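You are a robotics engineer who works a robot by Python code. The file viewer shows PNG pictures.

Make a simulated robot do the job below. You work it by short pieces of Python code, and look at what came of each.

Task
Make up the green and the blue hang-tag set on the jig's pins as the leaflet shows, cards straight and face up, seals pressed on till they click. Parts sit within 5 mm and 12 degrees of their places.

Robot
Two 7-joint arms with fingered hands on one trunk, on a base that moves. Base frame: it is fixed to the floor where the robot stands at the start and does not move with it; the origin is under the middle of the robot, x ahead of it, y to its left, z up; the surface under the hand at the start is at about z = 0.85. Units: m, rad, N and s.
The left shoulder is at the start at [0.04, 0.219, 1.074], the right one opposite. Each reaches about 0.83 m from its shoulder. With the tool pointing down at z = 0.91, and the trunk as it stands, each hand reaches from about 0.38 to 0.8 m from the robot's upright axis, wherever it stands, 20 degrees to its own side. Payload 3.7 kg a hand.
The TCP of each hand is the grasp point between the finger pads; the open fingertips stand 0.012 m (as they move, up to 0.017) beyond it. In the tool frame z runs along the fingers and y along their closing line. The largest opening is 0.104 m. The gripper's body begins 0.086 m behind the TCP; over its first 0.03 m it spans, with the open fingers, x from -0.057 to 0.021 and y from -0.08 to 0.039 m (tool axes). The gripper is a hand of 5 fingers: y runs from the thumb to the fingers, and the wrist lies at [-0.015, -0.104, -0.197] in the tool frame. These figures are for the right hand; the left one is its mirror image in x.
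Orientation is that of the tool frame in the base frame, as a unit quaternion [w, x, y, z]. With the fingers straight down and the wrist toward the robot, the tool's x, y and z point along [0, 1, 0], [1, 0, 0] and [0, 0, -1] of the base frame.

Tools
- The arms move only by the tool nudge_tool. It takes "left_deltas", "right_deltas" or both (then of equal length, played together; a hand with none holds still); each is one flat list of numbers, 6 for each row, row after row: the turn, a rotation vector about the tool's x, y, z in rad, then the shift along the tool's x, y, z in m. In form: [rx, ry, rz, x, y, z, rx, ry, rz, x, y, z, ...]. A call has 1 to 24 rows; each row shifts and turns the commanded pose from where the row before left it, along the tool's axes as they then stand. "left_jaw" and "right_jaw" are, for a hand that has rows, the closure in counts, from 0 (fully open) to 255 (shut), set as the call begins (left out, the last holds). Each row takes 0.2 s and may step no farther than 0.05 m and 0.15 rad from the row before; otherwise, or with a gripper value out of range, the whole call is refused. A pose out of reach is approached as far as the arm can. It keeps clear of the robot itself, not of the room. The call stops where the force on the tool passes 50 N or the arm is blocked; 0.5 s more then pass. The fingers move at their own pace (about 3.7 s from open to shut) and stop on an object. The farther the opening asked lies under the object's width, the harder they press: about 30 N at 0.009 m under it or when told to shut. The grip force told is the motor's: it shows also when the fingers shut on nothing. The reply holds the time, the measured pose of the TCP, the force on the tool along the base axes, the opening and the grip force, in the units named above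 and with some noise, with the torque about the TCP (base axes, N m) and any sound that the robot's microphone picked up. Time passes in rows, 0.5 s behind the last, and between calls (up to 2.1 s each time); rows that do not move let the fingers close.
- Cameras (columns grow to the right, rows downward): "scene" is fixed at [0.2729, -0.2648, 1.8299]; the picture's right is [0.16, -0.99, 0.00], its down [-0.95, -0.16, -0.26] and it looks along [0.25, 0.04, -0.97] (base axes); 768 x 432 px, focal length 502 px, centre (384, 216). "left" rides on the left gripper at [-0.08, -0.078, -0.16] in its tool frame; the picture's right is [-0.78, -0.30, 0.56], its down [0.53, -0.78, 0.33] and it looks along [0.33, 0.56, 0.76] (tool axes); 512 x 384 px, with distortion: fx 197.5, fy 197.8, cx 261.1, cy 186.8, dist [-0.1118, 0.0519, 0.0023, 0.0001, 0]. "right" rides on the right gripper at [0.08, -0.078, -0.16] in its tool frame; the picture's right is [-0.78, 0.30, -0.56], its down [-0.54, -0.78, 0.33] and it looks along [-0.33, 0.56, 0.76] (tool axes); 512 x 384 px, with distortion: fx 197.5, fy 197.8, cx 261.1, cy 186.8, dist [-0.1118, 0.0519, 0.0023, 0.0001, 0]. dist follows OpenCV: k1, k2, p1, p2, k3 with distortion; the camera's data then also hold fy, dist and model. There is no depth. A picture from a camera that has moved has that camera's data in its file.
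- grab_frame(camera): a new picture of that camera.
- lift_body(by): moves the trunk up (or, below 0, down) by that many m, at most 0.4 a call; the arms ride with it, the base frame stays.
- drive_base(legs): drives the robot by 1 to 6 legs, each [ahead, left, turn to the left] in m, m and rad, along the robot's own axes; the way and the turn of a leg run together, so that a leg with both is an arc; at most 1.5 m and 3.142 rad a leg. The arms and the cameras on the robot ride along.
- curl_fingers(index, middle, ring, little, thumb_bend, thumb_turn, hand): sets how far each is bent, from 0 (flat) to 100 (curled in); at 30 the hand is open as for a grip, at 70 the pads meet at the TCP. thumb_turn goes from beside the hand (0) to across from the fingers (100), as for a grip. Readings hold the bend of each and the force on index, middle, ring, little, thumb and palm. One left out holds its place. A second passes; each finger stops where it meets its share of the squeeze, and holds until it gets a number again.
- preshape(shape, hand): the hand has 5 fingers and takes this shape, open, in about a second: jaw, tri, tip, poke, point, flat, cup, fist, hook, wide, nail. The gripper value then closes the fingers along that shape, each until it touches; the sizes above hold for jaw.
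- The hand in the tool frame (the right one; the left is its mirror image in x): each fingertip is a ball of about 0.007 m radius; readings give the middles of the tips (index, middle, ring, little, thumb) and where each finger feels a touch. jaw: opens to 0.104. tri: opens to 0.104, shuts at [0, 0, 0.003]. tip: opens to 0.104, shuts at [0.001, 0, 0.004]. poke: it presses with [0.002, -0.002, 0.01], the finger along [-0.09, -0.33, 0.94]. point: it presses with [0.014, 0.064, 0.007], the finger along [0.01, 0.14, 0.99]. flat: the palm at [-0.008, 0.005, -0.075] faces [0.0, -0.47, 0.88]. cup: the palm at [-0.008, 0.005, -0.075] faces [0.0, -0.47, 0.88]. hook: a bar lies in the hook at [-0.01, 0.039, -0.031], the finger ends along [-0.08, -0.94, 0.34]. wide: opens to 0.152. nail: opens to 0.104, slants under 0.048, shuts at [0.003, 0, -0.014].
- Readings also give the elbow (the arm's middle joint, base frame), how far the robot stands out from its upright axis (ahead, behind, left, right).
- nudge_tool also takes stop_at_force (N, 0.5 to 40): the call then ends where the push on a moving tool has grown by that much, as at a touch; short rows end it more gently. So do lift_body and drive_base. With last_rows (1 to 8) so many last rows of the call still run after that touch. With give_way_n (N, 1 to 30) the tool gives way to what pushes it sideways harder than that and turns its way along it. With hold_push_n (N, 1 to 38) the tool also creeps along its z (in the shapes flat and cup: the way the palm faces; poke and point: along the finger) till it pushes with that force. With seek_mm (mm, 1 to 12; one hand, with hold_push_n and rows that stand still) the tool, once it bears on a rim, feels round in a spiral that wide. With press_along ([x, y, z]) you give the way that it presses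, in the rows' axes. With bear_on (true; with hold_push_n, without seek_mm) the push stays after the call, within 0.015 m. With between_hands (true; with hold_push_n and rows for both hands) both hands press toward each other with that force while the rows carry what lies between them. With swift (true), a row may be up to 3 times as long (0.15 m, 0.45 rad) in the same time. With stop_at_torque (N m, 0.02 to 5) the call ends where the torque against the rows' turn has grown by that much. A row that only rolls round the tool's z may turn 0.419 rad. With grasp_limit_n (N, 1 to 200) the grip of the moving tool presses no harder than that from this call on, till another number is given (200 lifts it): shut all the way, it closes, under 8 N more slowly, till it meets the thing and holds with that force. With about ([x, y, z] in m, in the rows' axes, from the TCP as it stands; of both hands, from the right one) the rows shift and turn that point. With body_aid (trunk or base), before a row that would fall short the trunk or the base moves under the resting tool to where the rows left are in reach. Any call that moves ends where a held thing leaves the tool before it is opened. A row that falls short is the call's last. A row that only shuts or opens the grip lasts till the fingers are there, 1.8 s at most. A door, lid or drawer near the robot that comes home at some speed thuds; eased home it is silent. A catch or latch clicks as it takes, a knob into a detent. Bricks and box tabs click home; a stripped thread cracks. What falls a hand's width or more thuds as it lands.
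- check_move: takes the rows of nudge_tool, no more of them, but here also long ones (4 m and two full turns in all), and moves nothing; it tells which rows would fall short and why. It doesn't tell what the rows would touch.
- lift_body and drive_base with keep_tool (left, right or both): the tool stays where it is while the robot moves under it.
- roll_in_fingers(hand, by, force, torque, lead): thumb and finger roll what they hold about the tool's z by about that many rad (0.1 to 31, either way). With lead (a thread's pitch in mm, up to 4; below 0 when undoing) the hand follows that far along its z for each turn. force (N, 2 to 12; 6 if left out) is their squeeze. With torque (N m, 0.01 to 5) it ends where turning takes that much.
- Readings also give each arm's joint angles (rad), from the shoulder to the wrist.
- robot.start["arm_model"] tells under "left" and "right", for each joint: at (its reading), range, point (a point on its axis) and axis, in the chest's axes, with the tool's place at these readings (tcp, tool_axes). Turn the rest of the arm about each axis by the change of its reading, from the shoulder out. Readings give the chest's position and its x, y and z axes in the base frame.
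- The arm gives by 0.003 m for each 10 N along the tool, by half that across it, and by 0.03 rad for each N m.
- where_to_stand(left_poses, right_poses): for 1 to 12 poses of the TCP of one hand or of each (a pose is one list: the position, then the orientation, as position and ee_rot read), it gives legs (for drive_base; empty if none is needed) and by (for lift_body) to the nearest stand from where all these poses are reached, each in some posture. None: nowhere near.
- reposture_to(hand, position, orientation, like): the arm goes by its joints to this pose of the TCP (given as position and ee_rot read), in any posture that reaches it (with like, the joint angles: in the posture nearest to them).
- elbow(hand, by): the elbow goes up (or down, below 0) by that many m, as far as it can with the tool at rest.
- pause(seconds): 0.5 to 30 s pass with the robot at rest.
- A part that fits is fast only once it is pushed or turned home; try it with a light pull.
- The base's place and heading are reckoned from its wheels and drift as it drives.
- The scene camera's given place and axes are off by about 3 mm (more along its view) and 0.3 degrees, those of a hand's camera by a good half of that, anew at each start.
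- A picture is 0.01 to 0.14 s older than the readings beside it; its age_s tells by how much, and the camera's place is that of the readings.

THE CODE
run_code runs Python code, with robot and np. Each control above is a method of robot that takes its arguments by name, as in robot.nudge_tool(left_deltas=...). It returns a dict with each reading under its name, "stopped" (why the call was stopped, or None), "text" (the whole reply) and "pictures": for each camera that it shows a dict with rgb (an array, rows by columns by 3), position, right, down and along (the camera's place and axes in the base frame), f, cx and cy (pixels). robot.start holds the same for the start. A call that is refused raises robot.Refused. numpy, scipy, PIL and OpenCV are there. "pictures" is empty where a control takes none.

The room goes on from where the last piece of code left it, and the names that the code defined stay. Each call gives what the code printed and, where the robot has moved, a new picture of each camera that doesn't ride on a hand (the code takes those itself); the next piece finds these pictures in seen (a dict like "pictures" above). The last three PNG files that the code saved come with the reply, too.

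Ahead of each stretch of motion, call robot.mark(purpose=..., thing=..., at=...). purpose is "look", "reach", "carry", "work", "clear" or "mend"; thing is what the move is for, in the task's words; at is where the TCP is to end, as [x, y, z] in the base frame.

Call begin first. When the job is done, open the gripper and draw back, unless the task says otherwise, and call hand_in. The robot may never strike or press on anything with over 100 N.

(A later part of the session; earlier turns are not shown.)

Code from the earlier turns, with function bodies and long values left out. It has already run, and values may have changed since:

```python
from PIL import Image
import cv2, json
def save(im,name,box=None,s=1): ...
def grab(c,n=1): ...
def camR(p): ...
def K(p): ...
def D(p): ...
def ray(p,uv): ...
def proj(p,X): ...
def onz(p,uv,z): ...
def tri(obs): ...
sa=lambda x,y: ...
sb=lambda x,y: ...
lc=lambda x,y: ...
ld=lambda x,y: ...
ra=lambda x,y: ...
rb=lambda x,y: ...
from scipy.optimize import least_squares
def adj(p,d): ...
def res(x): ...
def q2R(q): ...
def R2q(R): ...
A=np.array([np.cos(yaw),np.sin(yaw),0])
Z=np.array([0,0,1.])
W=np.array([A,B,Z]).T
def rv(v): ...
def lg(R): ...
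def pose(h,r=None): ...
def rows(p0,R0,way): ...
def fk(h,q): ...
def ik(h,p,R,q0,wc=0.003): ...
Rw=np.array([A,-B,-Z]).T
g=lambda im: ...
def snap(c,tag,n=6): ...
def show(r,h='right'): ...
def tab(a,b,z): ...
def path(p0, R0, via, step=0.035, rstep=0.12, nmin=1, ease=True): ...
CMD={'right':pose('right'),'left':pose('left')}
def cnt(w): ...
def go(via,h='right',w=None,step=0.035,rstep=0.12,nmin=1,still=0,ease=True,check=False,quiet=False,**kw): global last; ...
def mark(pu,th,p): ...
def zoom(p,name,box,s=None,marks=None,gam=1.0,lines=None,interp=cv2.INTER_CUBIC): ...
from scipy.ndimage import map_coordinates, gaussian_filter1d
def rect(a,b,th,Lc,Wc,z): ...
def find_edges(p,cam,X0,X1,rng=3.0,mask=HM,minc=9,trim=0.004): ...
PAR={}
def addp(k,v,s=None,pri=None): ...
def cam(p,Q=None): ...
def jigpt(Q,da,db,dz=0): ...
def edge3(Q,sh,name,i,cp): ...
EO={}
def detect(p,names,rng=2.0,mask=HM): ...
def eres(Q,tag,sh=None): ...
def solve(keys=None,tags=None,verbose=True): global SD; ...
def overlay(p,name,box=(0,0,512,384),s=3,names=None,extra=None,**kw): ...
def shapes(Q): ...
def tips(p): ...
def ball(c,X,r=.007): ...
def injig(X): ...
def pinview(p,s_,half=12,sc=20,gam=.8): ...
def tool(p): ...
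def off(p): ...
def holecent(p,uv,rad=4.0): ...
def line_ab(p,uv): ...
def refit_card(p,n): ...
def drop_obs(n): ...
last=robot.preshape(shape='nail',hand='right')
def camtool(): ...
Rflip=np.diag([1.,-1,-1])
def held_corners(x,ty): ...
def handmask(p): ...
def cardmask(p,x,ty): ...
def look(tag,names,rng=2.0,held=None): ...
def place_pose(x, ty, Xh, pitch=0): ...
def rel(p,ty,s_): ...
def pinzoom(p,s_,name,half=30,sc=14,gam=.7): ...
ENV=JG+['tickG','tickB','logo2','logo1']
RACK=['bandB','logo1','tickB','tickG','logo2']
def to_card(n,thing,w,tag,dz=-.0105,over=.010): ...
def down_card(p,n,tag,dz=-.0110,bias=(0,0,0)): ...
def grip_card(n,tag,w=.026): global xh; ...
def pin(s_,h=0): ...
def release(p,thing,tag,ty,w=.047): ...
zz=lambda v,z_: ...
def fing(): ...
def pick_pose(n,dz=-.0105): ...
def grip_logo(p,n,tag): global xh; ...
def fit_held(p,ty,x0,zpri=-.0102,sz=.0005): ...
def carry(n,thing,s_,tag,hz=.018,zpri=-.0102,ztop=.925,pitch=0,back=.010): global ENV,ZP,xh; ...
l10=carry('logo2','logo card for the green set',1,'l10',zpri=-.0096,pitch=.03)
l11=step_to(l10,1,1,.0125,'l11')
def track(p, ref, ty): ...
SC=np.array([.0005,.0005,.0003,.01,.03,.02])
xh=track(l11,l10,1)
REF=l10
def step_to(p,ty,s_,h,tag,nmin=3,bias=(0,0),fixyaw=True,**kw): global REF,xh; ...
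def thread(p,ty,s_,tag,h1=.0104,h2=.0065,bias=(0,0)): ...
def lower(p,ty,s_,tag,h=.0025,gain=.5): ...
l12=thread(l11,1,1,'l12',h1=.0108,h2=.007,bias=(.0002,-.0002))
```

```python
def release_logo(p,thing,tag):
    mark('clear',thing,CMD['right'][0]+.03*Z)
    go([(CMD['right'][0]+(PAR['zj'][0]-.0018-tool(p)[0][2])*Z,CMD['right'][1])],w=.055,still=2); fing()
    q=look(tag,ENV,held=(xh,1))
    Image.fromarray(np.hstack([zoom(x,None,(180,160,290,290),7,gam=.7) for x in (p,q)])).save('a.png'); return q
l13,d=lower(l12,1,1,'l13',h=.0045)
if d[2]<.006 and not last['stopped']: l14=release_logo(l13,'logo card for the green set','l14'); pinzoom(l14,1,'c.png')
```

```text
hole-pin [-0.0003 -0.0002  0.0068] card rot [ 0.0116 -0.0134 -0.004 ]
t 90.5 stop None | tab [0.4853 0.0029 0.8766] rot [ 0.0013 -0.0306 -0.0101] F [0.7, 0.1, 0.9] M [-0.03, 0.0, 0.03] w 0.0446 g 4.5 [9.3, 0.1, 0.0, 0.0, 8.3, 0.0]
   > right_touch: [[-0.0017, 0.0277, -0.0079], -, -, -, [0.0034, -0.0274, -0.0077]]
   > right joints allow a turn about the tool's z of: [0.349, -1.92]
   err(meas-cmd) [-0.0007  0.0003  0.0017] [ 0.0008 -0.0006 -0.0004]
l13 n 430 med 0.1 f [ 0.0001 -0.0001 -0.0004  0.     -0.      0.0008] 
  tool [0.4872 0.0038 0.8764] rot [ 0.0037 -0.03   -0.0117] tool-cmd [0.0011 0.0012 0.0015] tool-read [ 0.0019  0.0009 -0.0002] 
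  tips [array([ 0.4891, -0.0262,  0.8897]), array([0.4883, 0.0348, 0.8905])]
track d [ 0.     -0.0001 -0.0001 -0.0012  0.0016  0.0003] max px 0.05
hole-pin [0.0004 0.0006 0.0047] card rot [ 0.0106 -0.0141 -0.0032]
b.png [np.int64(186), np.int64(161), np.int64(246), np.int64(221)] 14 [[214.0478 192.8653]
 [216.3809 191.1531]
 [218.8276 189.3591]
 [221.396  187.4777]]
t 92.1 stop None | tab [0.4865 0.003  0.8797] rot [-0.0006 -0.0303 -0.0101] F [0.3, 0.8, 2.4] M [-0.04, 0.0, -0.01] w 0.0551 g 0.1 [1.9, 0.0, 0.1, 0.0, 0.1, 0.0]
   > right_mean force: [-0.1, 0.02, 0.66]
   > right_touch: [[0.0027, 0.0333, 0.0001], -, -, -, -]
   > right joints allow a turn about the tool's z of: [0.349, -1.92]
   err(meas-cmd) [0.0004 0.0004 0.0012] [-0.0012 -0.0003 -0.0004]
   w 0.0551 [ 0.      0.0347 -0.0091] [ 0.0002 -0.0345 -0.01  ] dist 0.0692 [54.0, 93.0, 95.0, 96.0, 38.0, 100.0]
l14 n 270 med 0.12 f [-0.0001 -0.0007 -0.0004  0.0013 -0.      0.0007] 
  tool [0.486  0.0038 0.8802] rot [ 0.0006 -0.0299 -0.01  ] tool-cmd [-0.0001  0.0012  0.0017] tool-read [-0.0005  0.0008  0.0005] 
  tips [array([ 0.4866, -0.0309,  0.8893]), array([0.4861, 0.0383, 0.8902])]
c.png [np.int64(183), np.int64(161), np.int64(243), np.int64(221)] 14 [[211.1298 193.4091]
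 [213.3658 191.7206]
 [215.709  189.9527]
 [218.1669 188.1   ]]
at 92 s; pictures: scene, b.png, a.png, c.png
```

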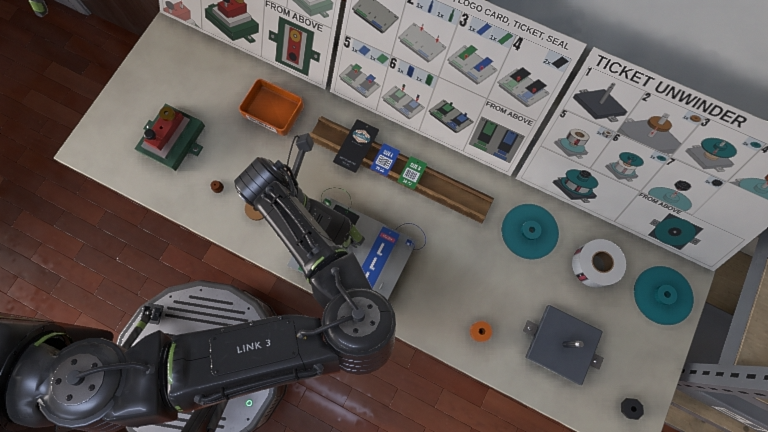

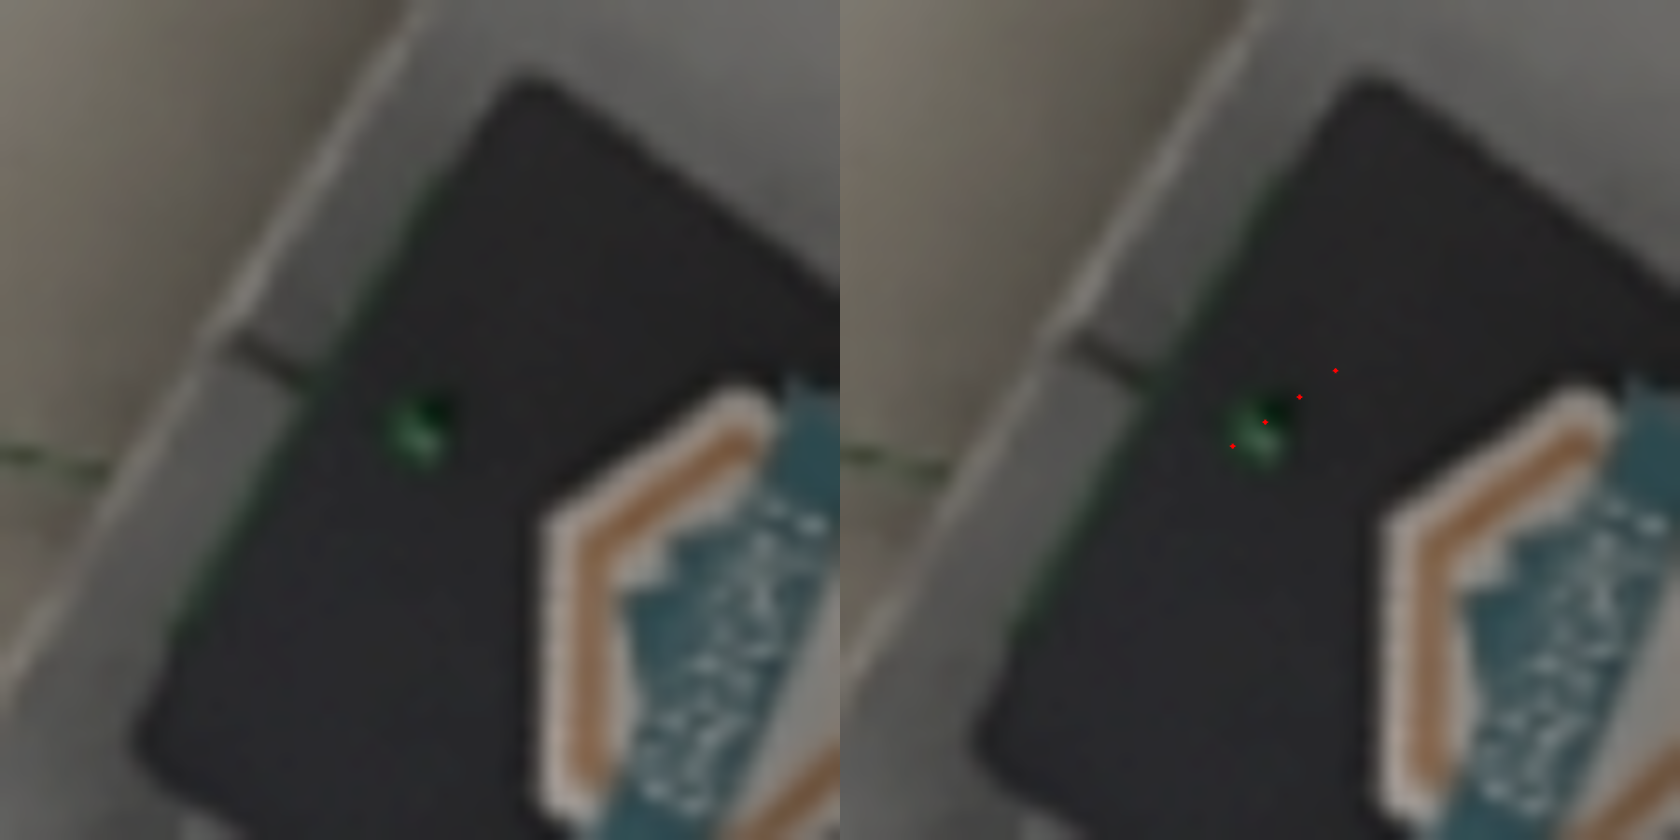

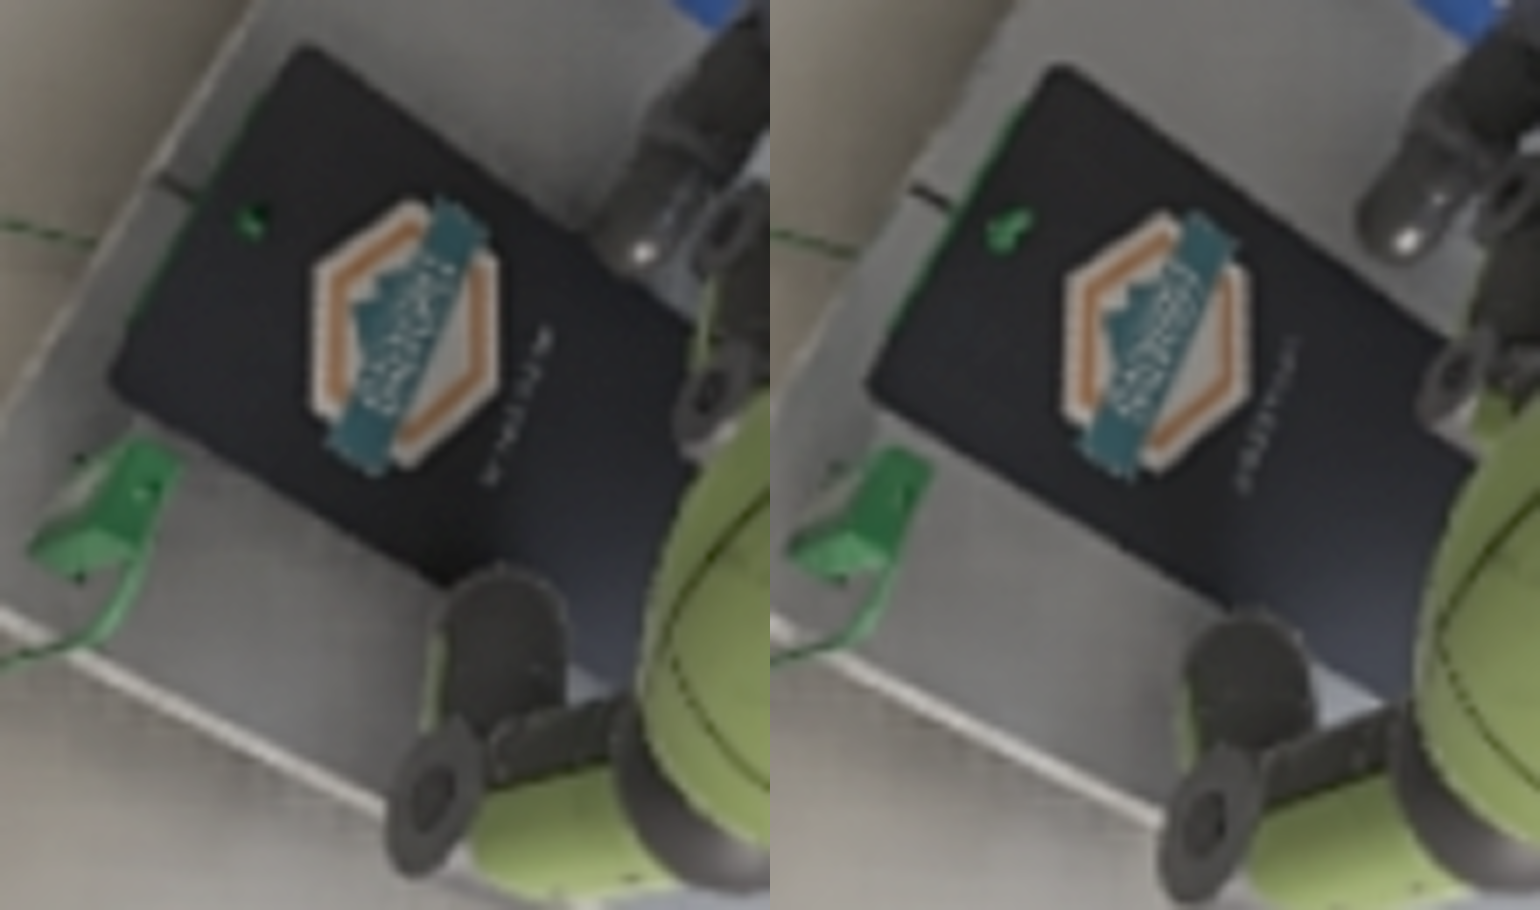

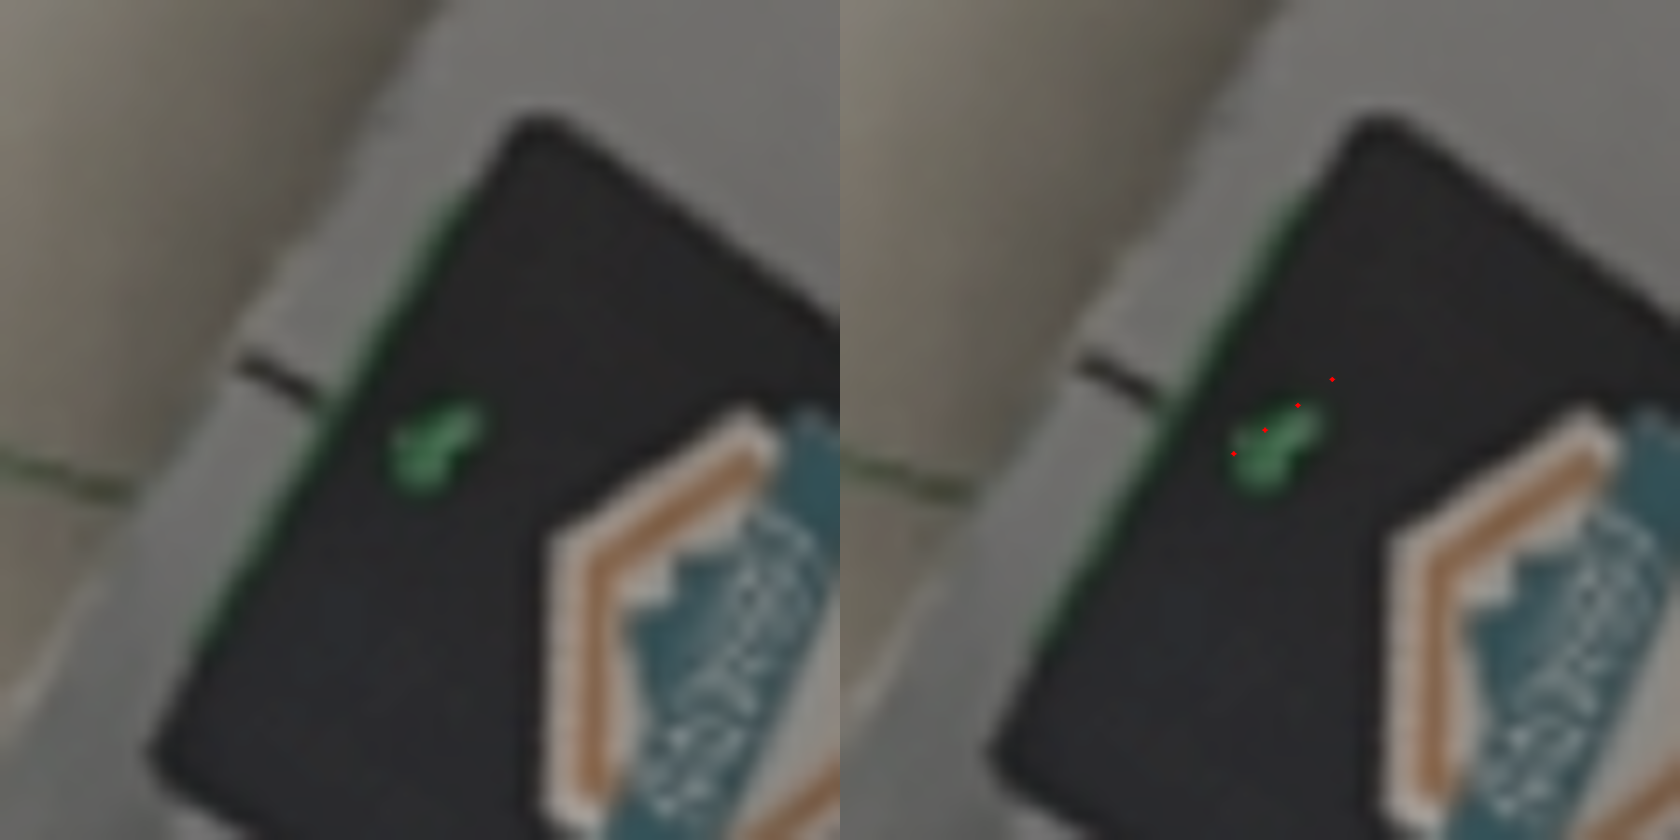

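```python
overlay(l14,'b.png',names=ENV)
m1=to_card('logo1','logo card for the blue set',.053,'m1',dz=-.011,over=.013); fing()
```

```text
b.png [0, 0, 512, 384] 3
t 94.7 stop None | tab [0.6738 0.0536 0.8697] rot [-0.0043 -0.0014  0.0001] F [1.1, -0.2, 0.3] M [-0.03, 0.03, 0.02] w 0.0533 g 0.0 [0.0, 0.1, 0.1, 0.1, 0.1, 0.0]
   > right joints allow a turn about the tool's z of: [0.698, -1.92]
   err(meas-cmd) [-0.0003  0.      0.0011] [-0.0043 -0.0014 -0.003 ]
[0.0006, 0.0332, -0.0105] [-0.0002, -0.0342, -0.0106] [1.4, 0.757, -1.703, 1.166, 1.077, -1.735, 2.327]
m1 n 153 med 0.09 f [ 0.0009  0.0008 -0.0001 -0.0004  0.0008 -0.0004] 
  tool [0.676  0.054  0.8694] rot [-0.0032  0.0009 -0.0013] tool-cmd [0.0018 0.0005 0.0008] tool-read [ 0.0021  0.0004 -0.0003] 
  tips [array([0.6766, 0.0208, 0.88  ]), array([0.6757, 0.0882, 0.8799])]
a.png [0, 0, 512, 384] 3
[0.6741 0.0543 0.8556]
   w 0.0533 [ 0.0006  0.0332 -0.0105] [-0.0002 -0.0342 -0.0106] dist 0.0674 [56.0, 93.0, 95.0, 96.0, 38.0, 100.0]
at 95 s; pictures: scene, b.png, a.png
```

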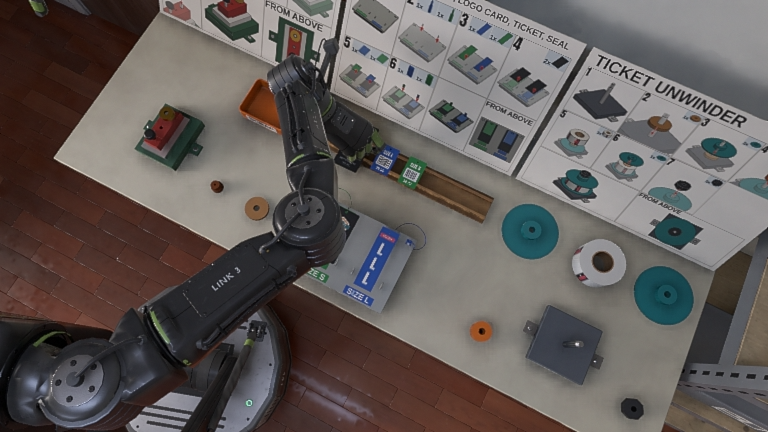

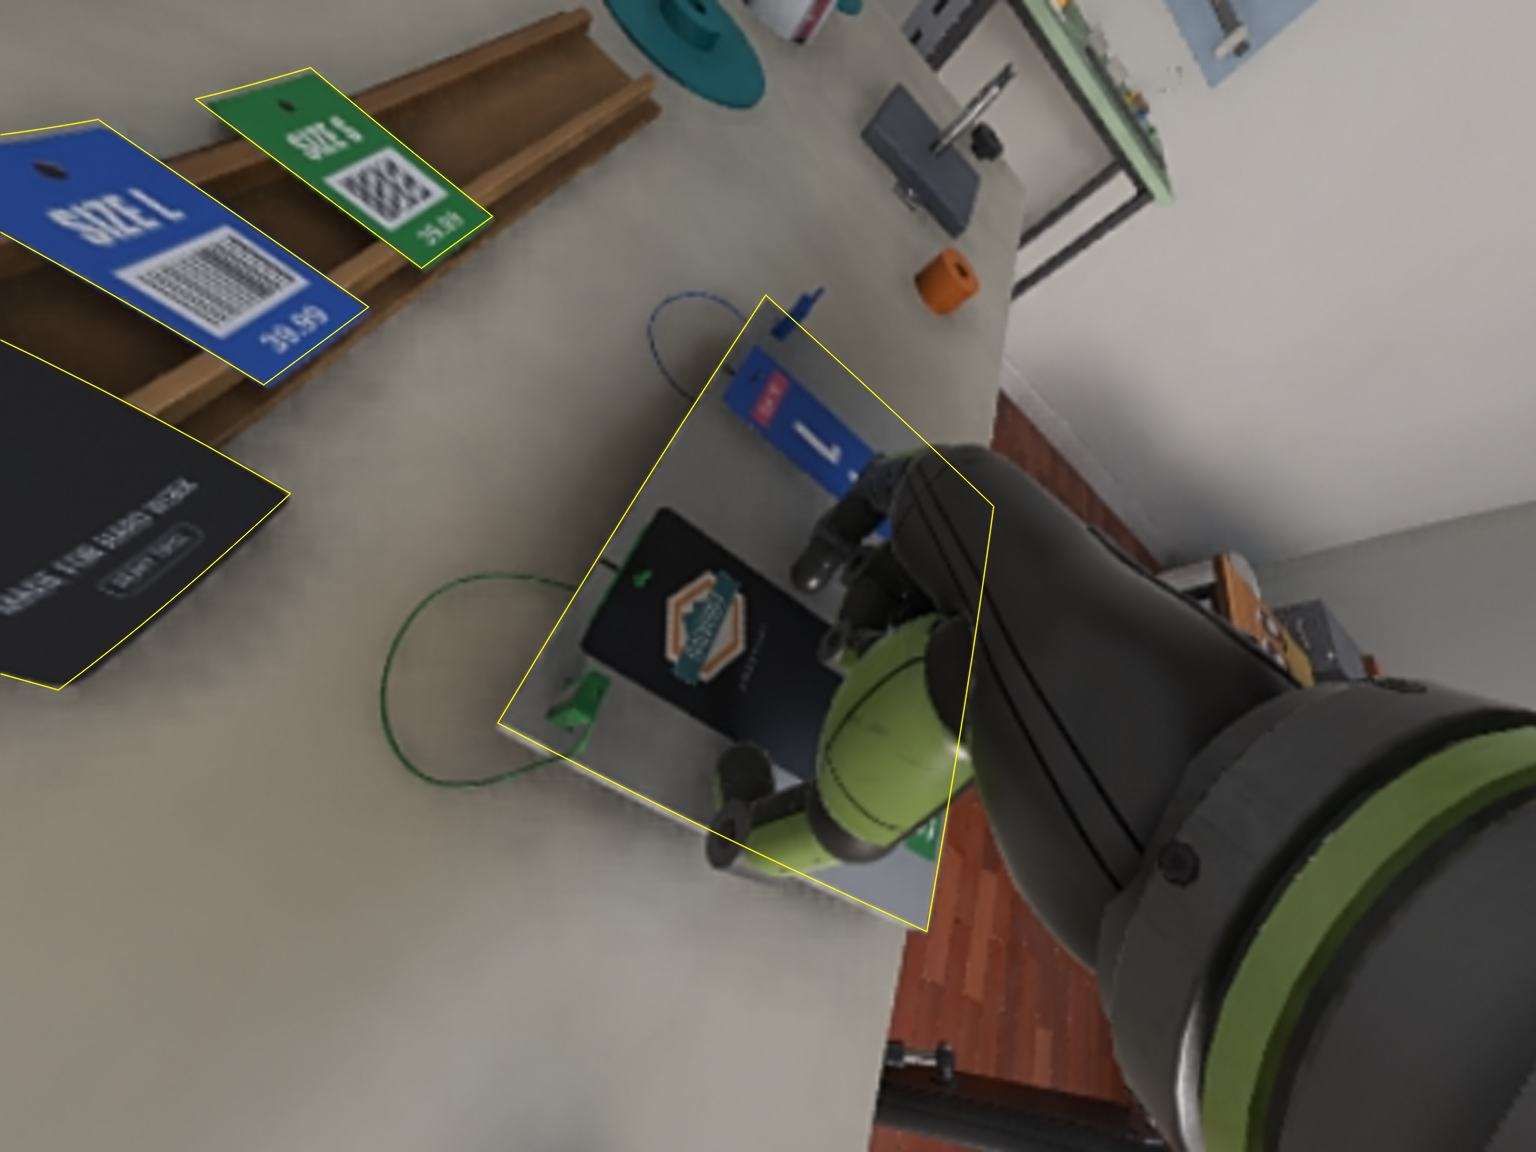

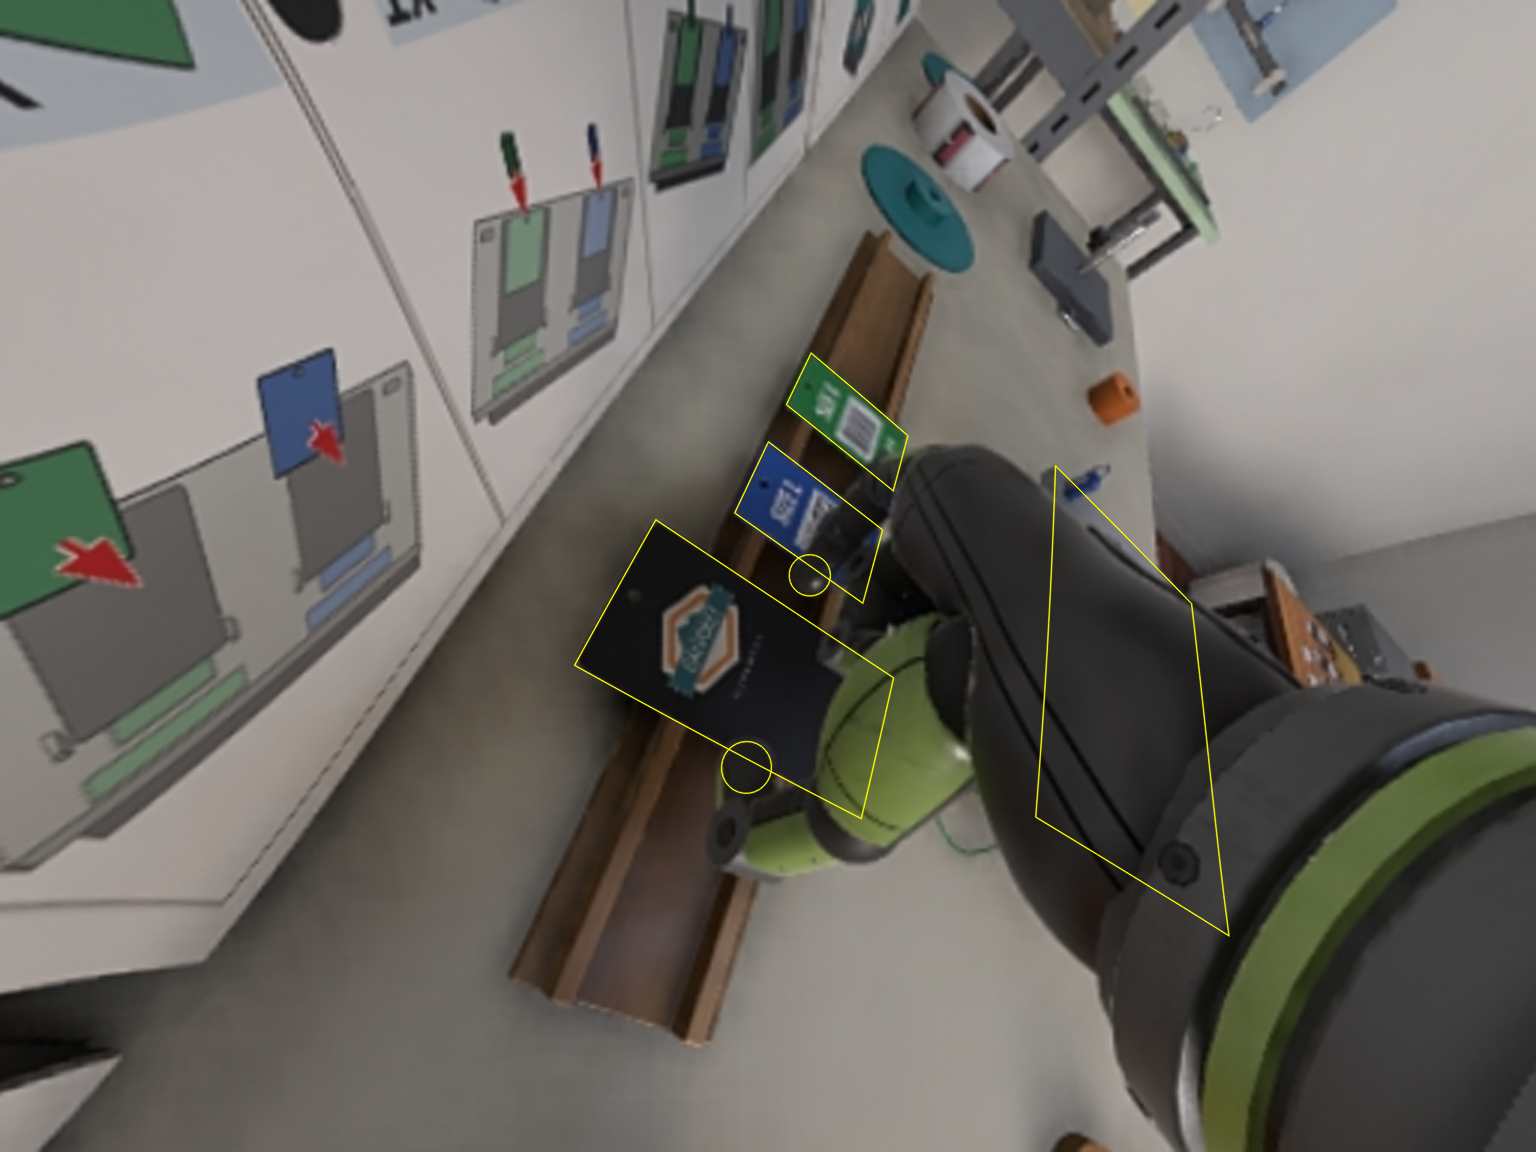

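```python
def look(tag,names,rng=3.0,held=None):
    p=snap('right',tag); p['cmd']=CMD['right']
    M=handmask(p) if held is None else cardmask(p,*held)
    for r_ in (rng,2.0,1.5):
        detect(p,names,r_,M); solve(['f_'+tag],[tag],verbose=False)
    t,R=tool(p); e=eres(PAR,tag)
    print(tag,'n',len(e),'med',np.round(np.median(np.abs(e)),2),'f',PAR['f_'+tag],'\n  tool',W.T@t,'rot',lg(Rw.T@R),'tool-cmd',W.T@(t-CMD['right'][0]),'tool-read',W.T@(t-p['tp']),'\n  tips',[W.T@x for x in tips(p)])
    return p
del EO['l14']
m2,e=down_card(m1,'logo1','m2',dz=-.0110,bias=(-.0005,.0003,.0002))
if abs(e[2])<.0009 and not last['stopped'] and max(last['right_finger forces'])<.6: m3=grip_card('logo1','m3',w=.041); fing()
```

```text
t 95.8 stop None | tab [0.6735 0.0545 0.855 ] rot [-0.002   0.0003  0.0001] F [0.0, 0.8, 0.0] M [0.04, -0.01, 0.01] w 0.0533 g 0.0 [0.2, 0.0, 0.1, 0.1, 0.2, 0.1]
   > right_touch: [-, -, -, -, [0.0, -0.0271, -0.0095]]
   > right joints allow a turn about the tool's z of: [0.698, -1.92]
   err(meas-cmd) [0.0006 0.0009 0.0003] [-0.002   0.0003 -0.003 ]
m2 n 181 med 0.11 f [ 0.0001  0.0001  0.0003 -0.0002 -0.0004  0.0001] 
  tool [0.6744 0.0549 0.856 ] rot [-0.0018  0.0013 -0.0012] tool-cmd [0.0016 0.0013 0.0014] tool-read [0.001  0.0004 0.001 ] 
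  tips [array([0.675 , 0.0217, 0.8666]), array([0.6744, 0.0896, 0.8675])]
err to target [0.0003 0.0005 0.0004]
t 97.0 stop None | tab [0.6734 0.0538 0.8551] rot [-0.0036  0.0026 -0.0019] F [-0.6, -0.4, 3.6] M [0.0, 0.01, 0.02] w 0.0504 g 3.4 [3.0, 0.0, 0.0, 0.1, 2.7, 0.0]
   > right_mean force: [0.11, 0.13, 2.39]
   > right_touch: [[0.0007, 0.0271, -0.0081], -, -, -, [0.0003, -0.0264, -0.0085]]
   > right joints allow a turn about the tool's z of: [0.698, -1.92]
   err(meas-cmd) [0.0006 0.0003 0.0004] [-0.0036  0.0026 -0.005 ]
[0.0007, 0.0309, -0.0121] [-0.0001, -0.0316, -0.0131]
m3 n 119 med 0.13 f [-0.0005  0.0006 -0.0001 -0.0002 -0.0001 -0.0005] 
  tool [0.6745 0.0542 0.8565] rot [-0.0022  0.0029 -0.002 ] tool-cmd [0.0017 0.0006 0.0018] tool-read [0.0011 0.0003 0.0014] 
  tips [array([0.6753, 0.0233, 0.8686]), array([0.6743, 0.0858, 0.8695])]
rack level in tool -0.01019190524121649
held [ 0.0009 -0.0003 -0.0101  0.014  -0.0074  0.0055] n [(0, 38), (1, 18), (3, 16)] res 0.08 hole [ 0.049  -0.     -0.0096] dpx [0.4129 0.3281]
b.png [170, 130, 330, 310] 6
   w 0.0504 [ 0.0007  0.0309 -0.0121] [-0.0001 -0.0316 -0.0131] dist 0.0625 [59.0, 96.0, 98.0, 99.0, 38.0, 100.0]
at 97 s; pictures: scene, b.png
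```

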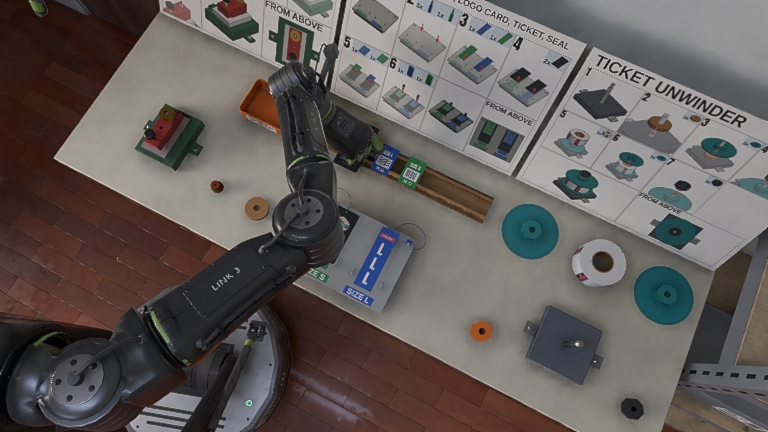

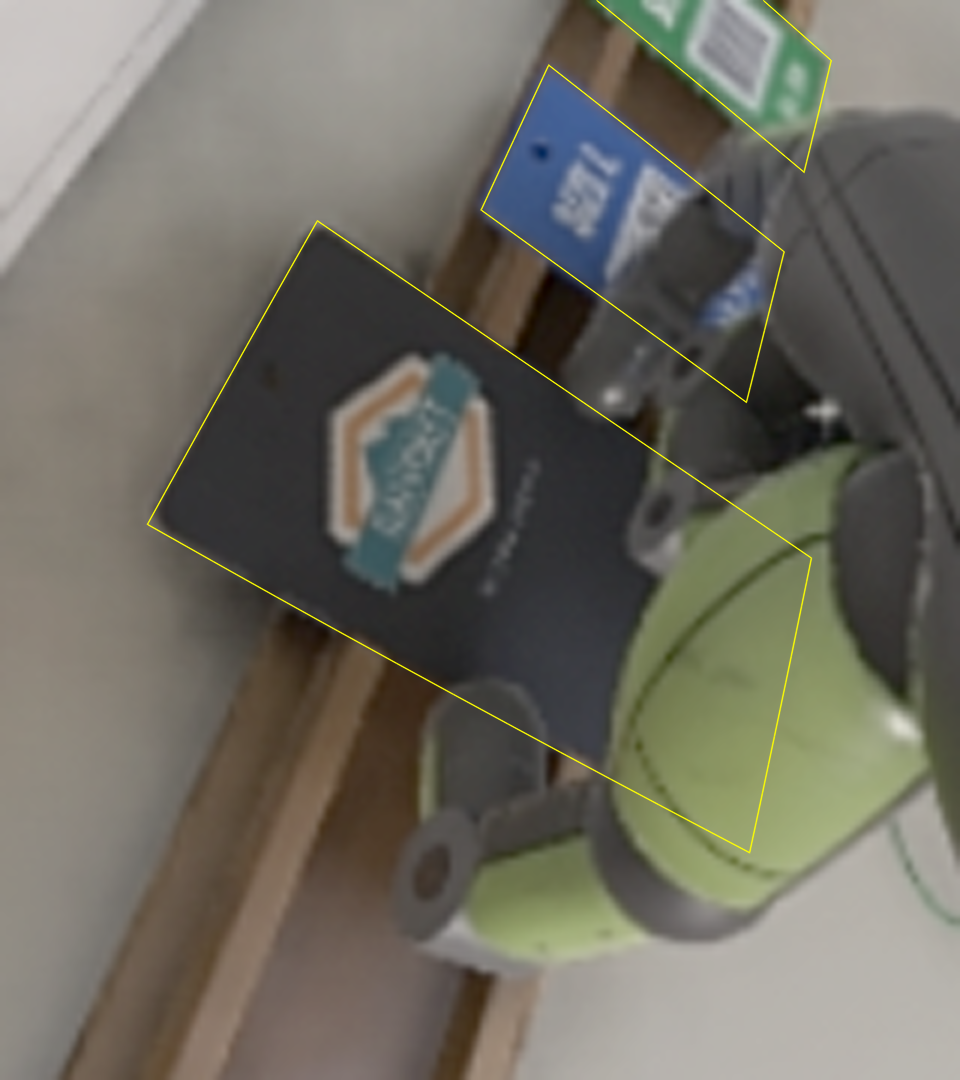

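```python
mark('carry','logo card for the blue set',pin(-1,-.005)-.049*A)
go([(CMD['right'][0]+.010*Z,CMD['right'][1])],step=.002,grasp_limit_n=4.5); fing()
m4=look('m4',RACK+['jig']); xh=fit_held(m4,1,xh,zpri=-.0096)
Image.fromarray(np.hstack([zoom(p,None,(180,160,290,290),7,gam=.55) for p in (m3,m4)])).save('a.png')
```

```text
t 98.6 stop None | tab [0.6726 0.0531 0.8647] rot [-0.002   0.0003 -0.0019] F [0.2, 0.9, 0.2] M [0.01, -0.03, -0.03] w 0.0438 g 4.5 [9.7, 0.0, 0.0, 0.0, 8.9, 0.0]
   > right_touch: [[-0.0017, 0.0272, -0.008], -, -, -, [0.0028, -0.0265, -0.0077]]
   > right joints allow a turn about the tool's z of: [0.698, -1.92]
   err(meas-cmd) [-0.0002 -0.0005  0.    ] [-0.002   0.0003 -0.005 ]
   w 0.0438 [ 0.0021  0.031  -0.0136] [ 0.0009 -0.0301 -0.0137] dist 0.0611 [61.0, 99.0, 100.0, 100.0, 41.0, 100.0]
m4 n 95 med 0.15 f [-0.0001 -0.0002 -0.0004  0.0006  0.0004 -0.0003] 
  tool [0.6739 0.0541 0.8652] rot [-0.0003  0.002  -0.0017] tool-cmd [0.0011 0.0006 0.0005] tool-read [0.0012 0.001  0.0005] 
  tips [array([0.676 , 0.0231, 0.8788]), array([0.6747, 0.0842, 0.8789])]
held [ 0.0016  0.0004 -0.0097 -0.0004  0.0223  0.0194] n [(0, 38), (1, 21), (3, 22)] res 0.09 hole [ 0.0497  0.0013 -0.0105] dpx [-0.1447 -0.177 ]
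at 99 s; pictures: scene, a.png
```

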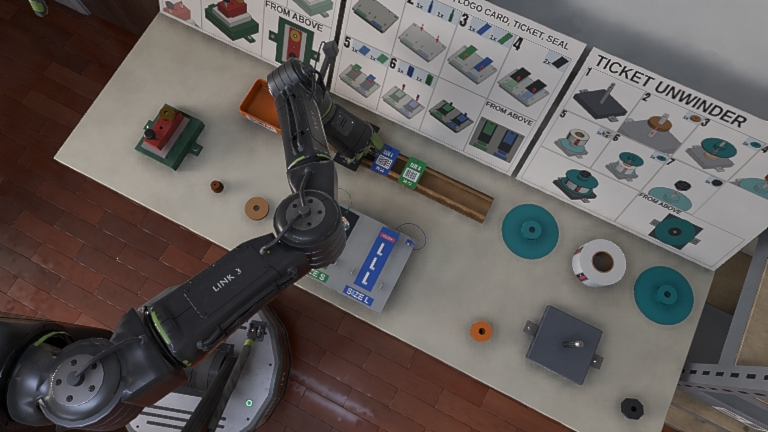

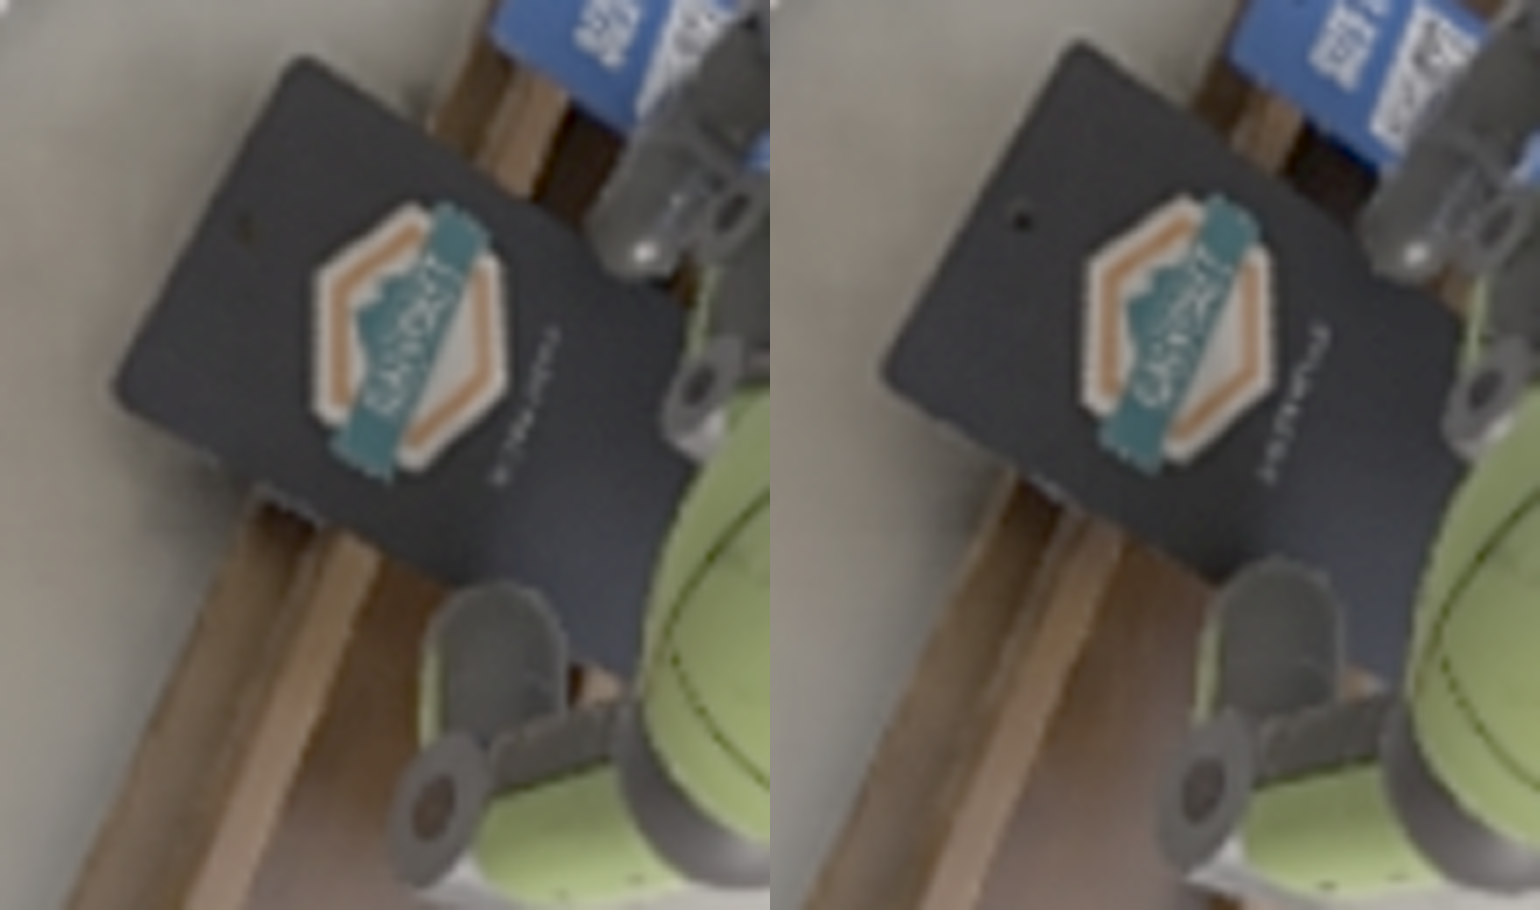

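```python
xh[5]-=.006
m5=carry('logo1','logo card for the blue set',-1,'m5',zpri=-.0096,pitch=.025,back=.011)
if m5 is not None: overlay(m5,'c.png',names=ENV);
```

```text
t 102.1 stop None | tab [ 0.4765 -0.0925  0.8916] rot [-0.002  -0.026  -0.0081] F [0.8, -0.5, -0.5] M [-0.02, 0.01, -0.01] w 0.0438 g 4.4 [10.4, 0.0, 0.0, 0.0, 9.6, 0.0]
   > right_touch: [[-0.0006, 0.0266, -0.0083], -, -, -, [0.0042, -0.0272, -0.0079]]
   > right joints allow a turn about the tool's z of: [0.698, -1.745]
   err(meas-cmd) [0.0006 0.0003 0.0012] [-0.0021 -0.001   0.0026]
[1.333, 1.534, -1.702, 2.053, 0.984, -1.763, 2.438]
m5 n 141 med 0.08 f [-0.0002  0.0009  0.     -0.0003 -0.0001 -0.0006] 
  tool [ 0.4775 -0.0924  0.8915] rot [ 0.0002 -0.0251 -0.0097] tool-cmd [0.0017 0.0003 0.0012] tool-read [ 0.001   0.     -0.0001] 
  tips [array([ 0.4802, -0.1234,  0.9051]), array([ 0.4784, -0.0623,  0.9052])]
held [ 0.0017  0.0001 -0.0096  0.0028  0.0344  0.0209] n [(0, 35), (1, 22), (3, 25)] res 0.06 hole [ 0.0498  0.0011 -0.0111] dpx [0.0923 0.0976]
hole-pin [-0.0093 -0.0007  0.0195] card rot [ 0.0029 -0.0093 -0.0113]
a.png [120, 120, 330, 310] 6
b.png [np.int64(170), np.int64(160), np.int64(230), np.int64(220)] 14 [[198.6304 192.4762]
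 [200.479  190.8125]
 [202.4138 189.073 ]
 [204.4409 187.2526]]
c.png [0, 0, 512, 384] 3
at 102 s; pictures: scene, a.png, b.png, c.png
```

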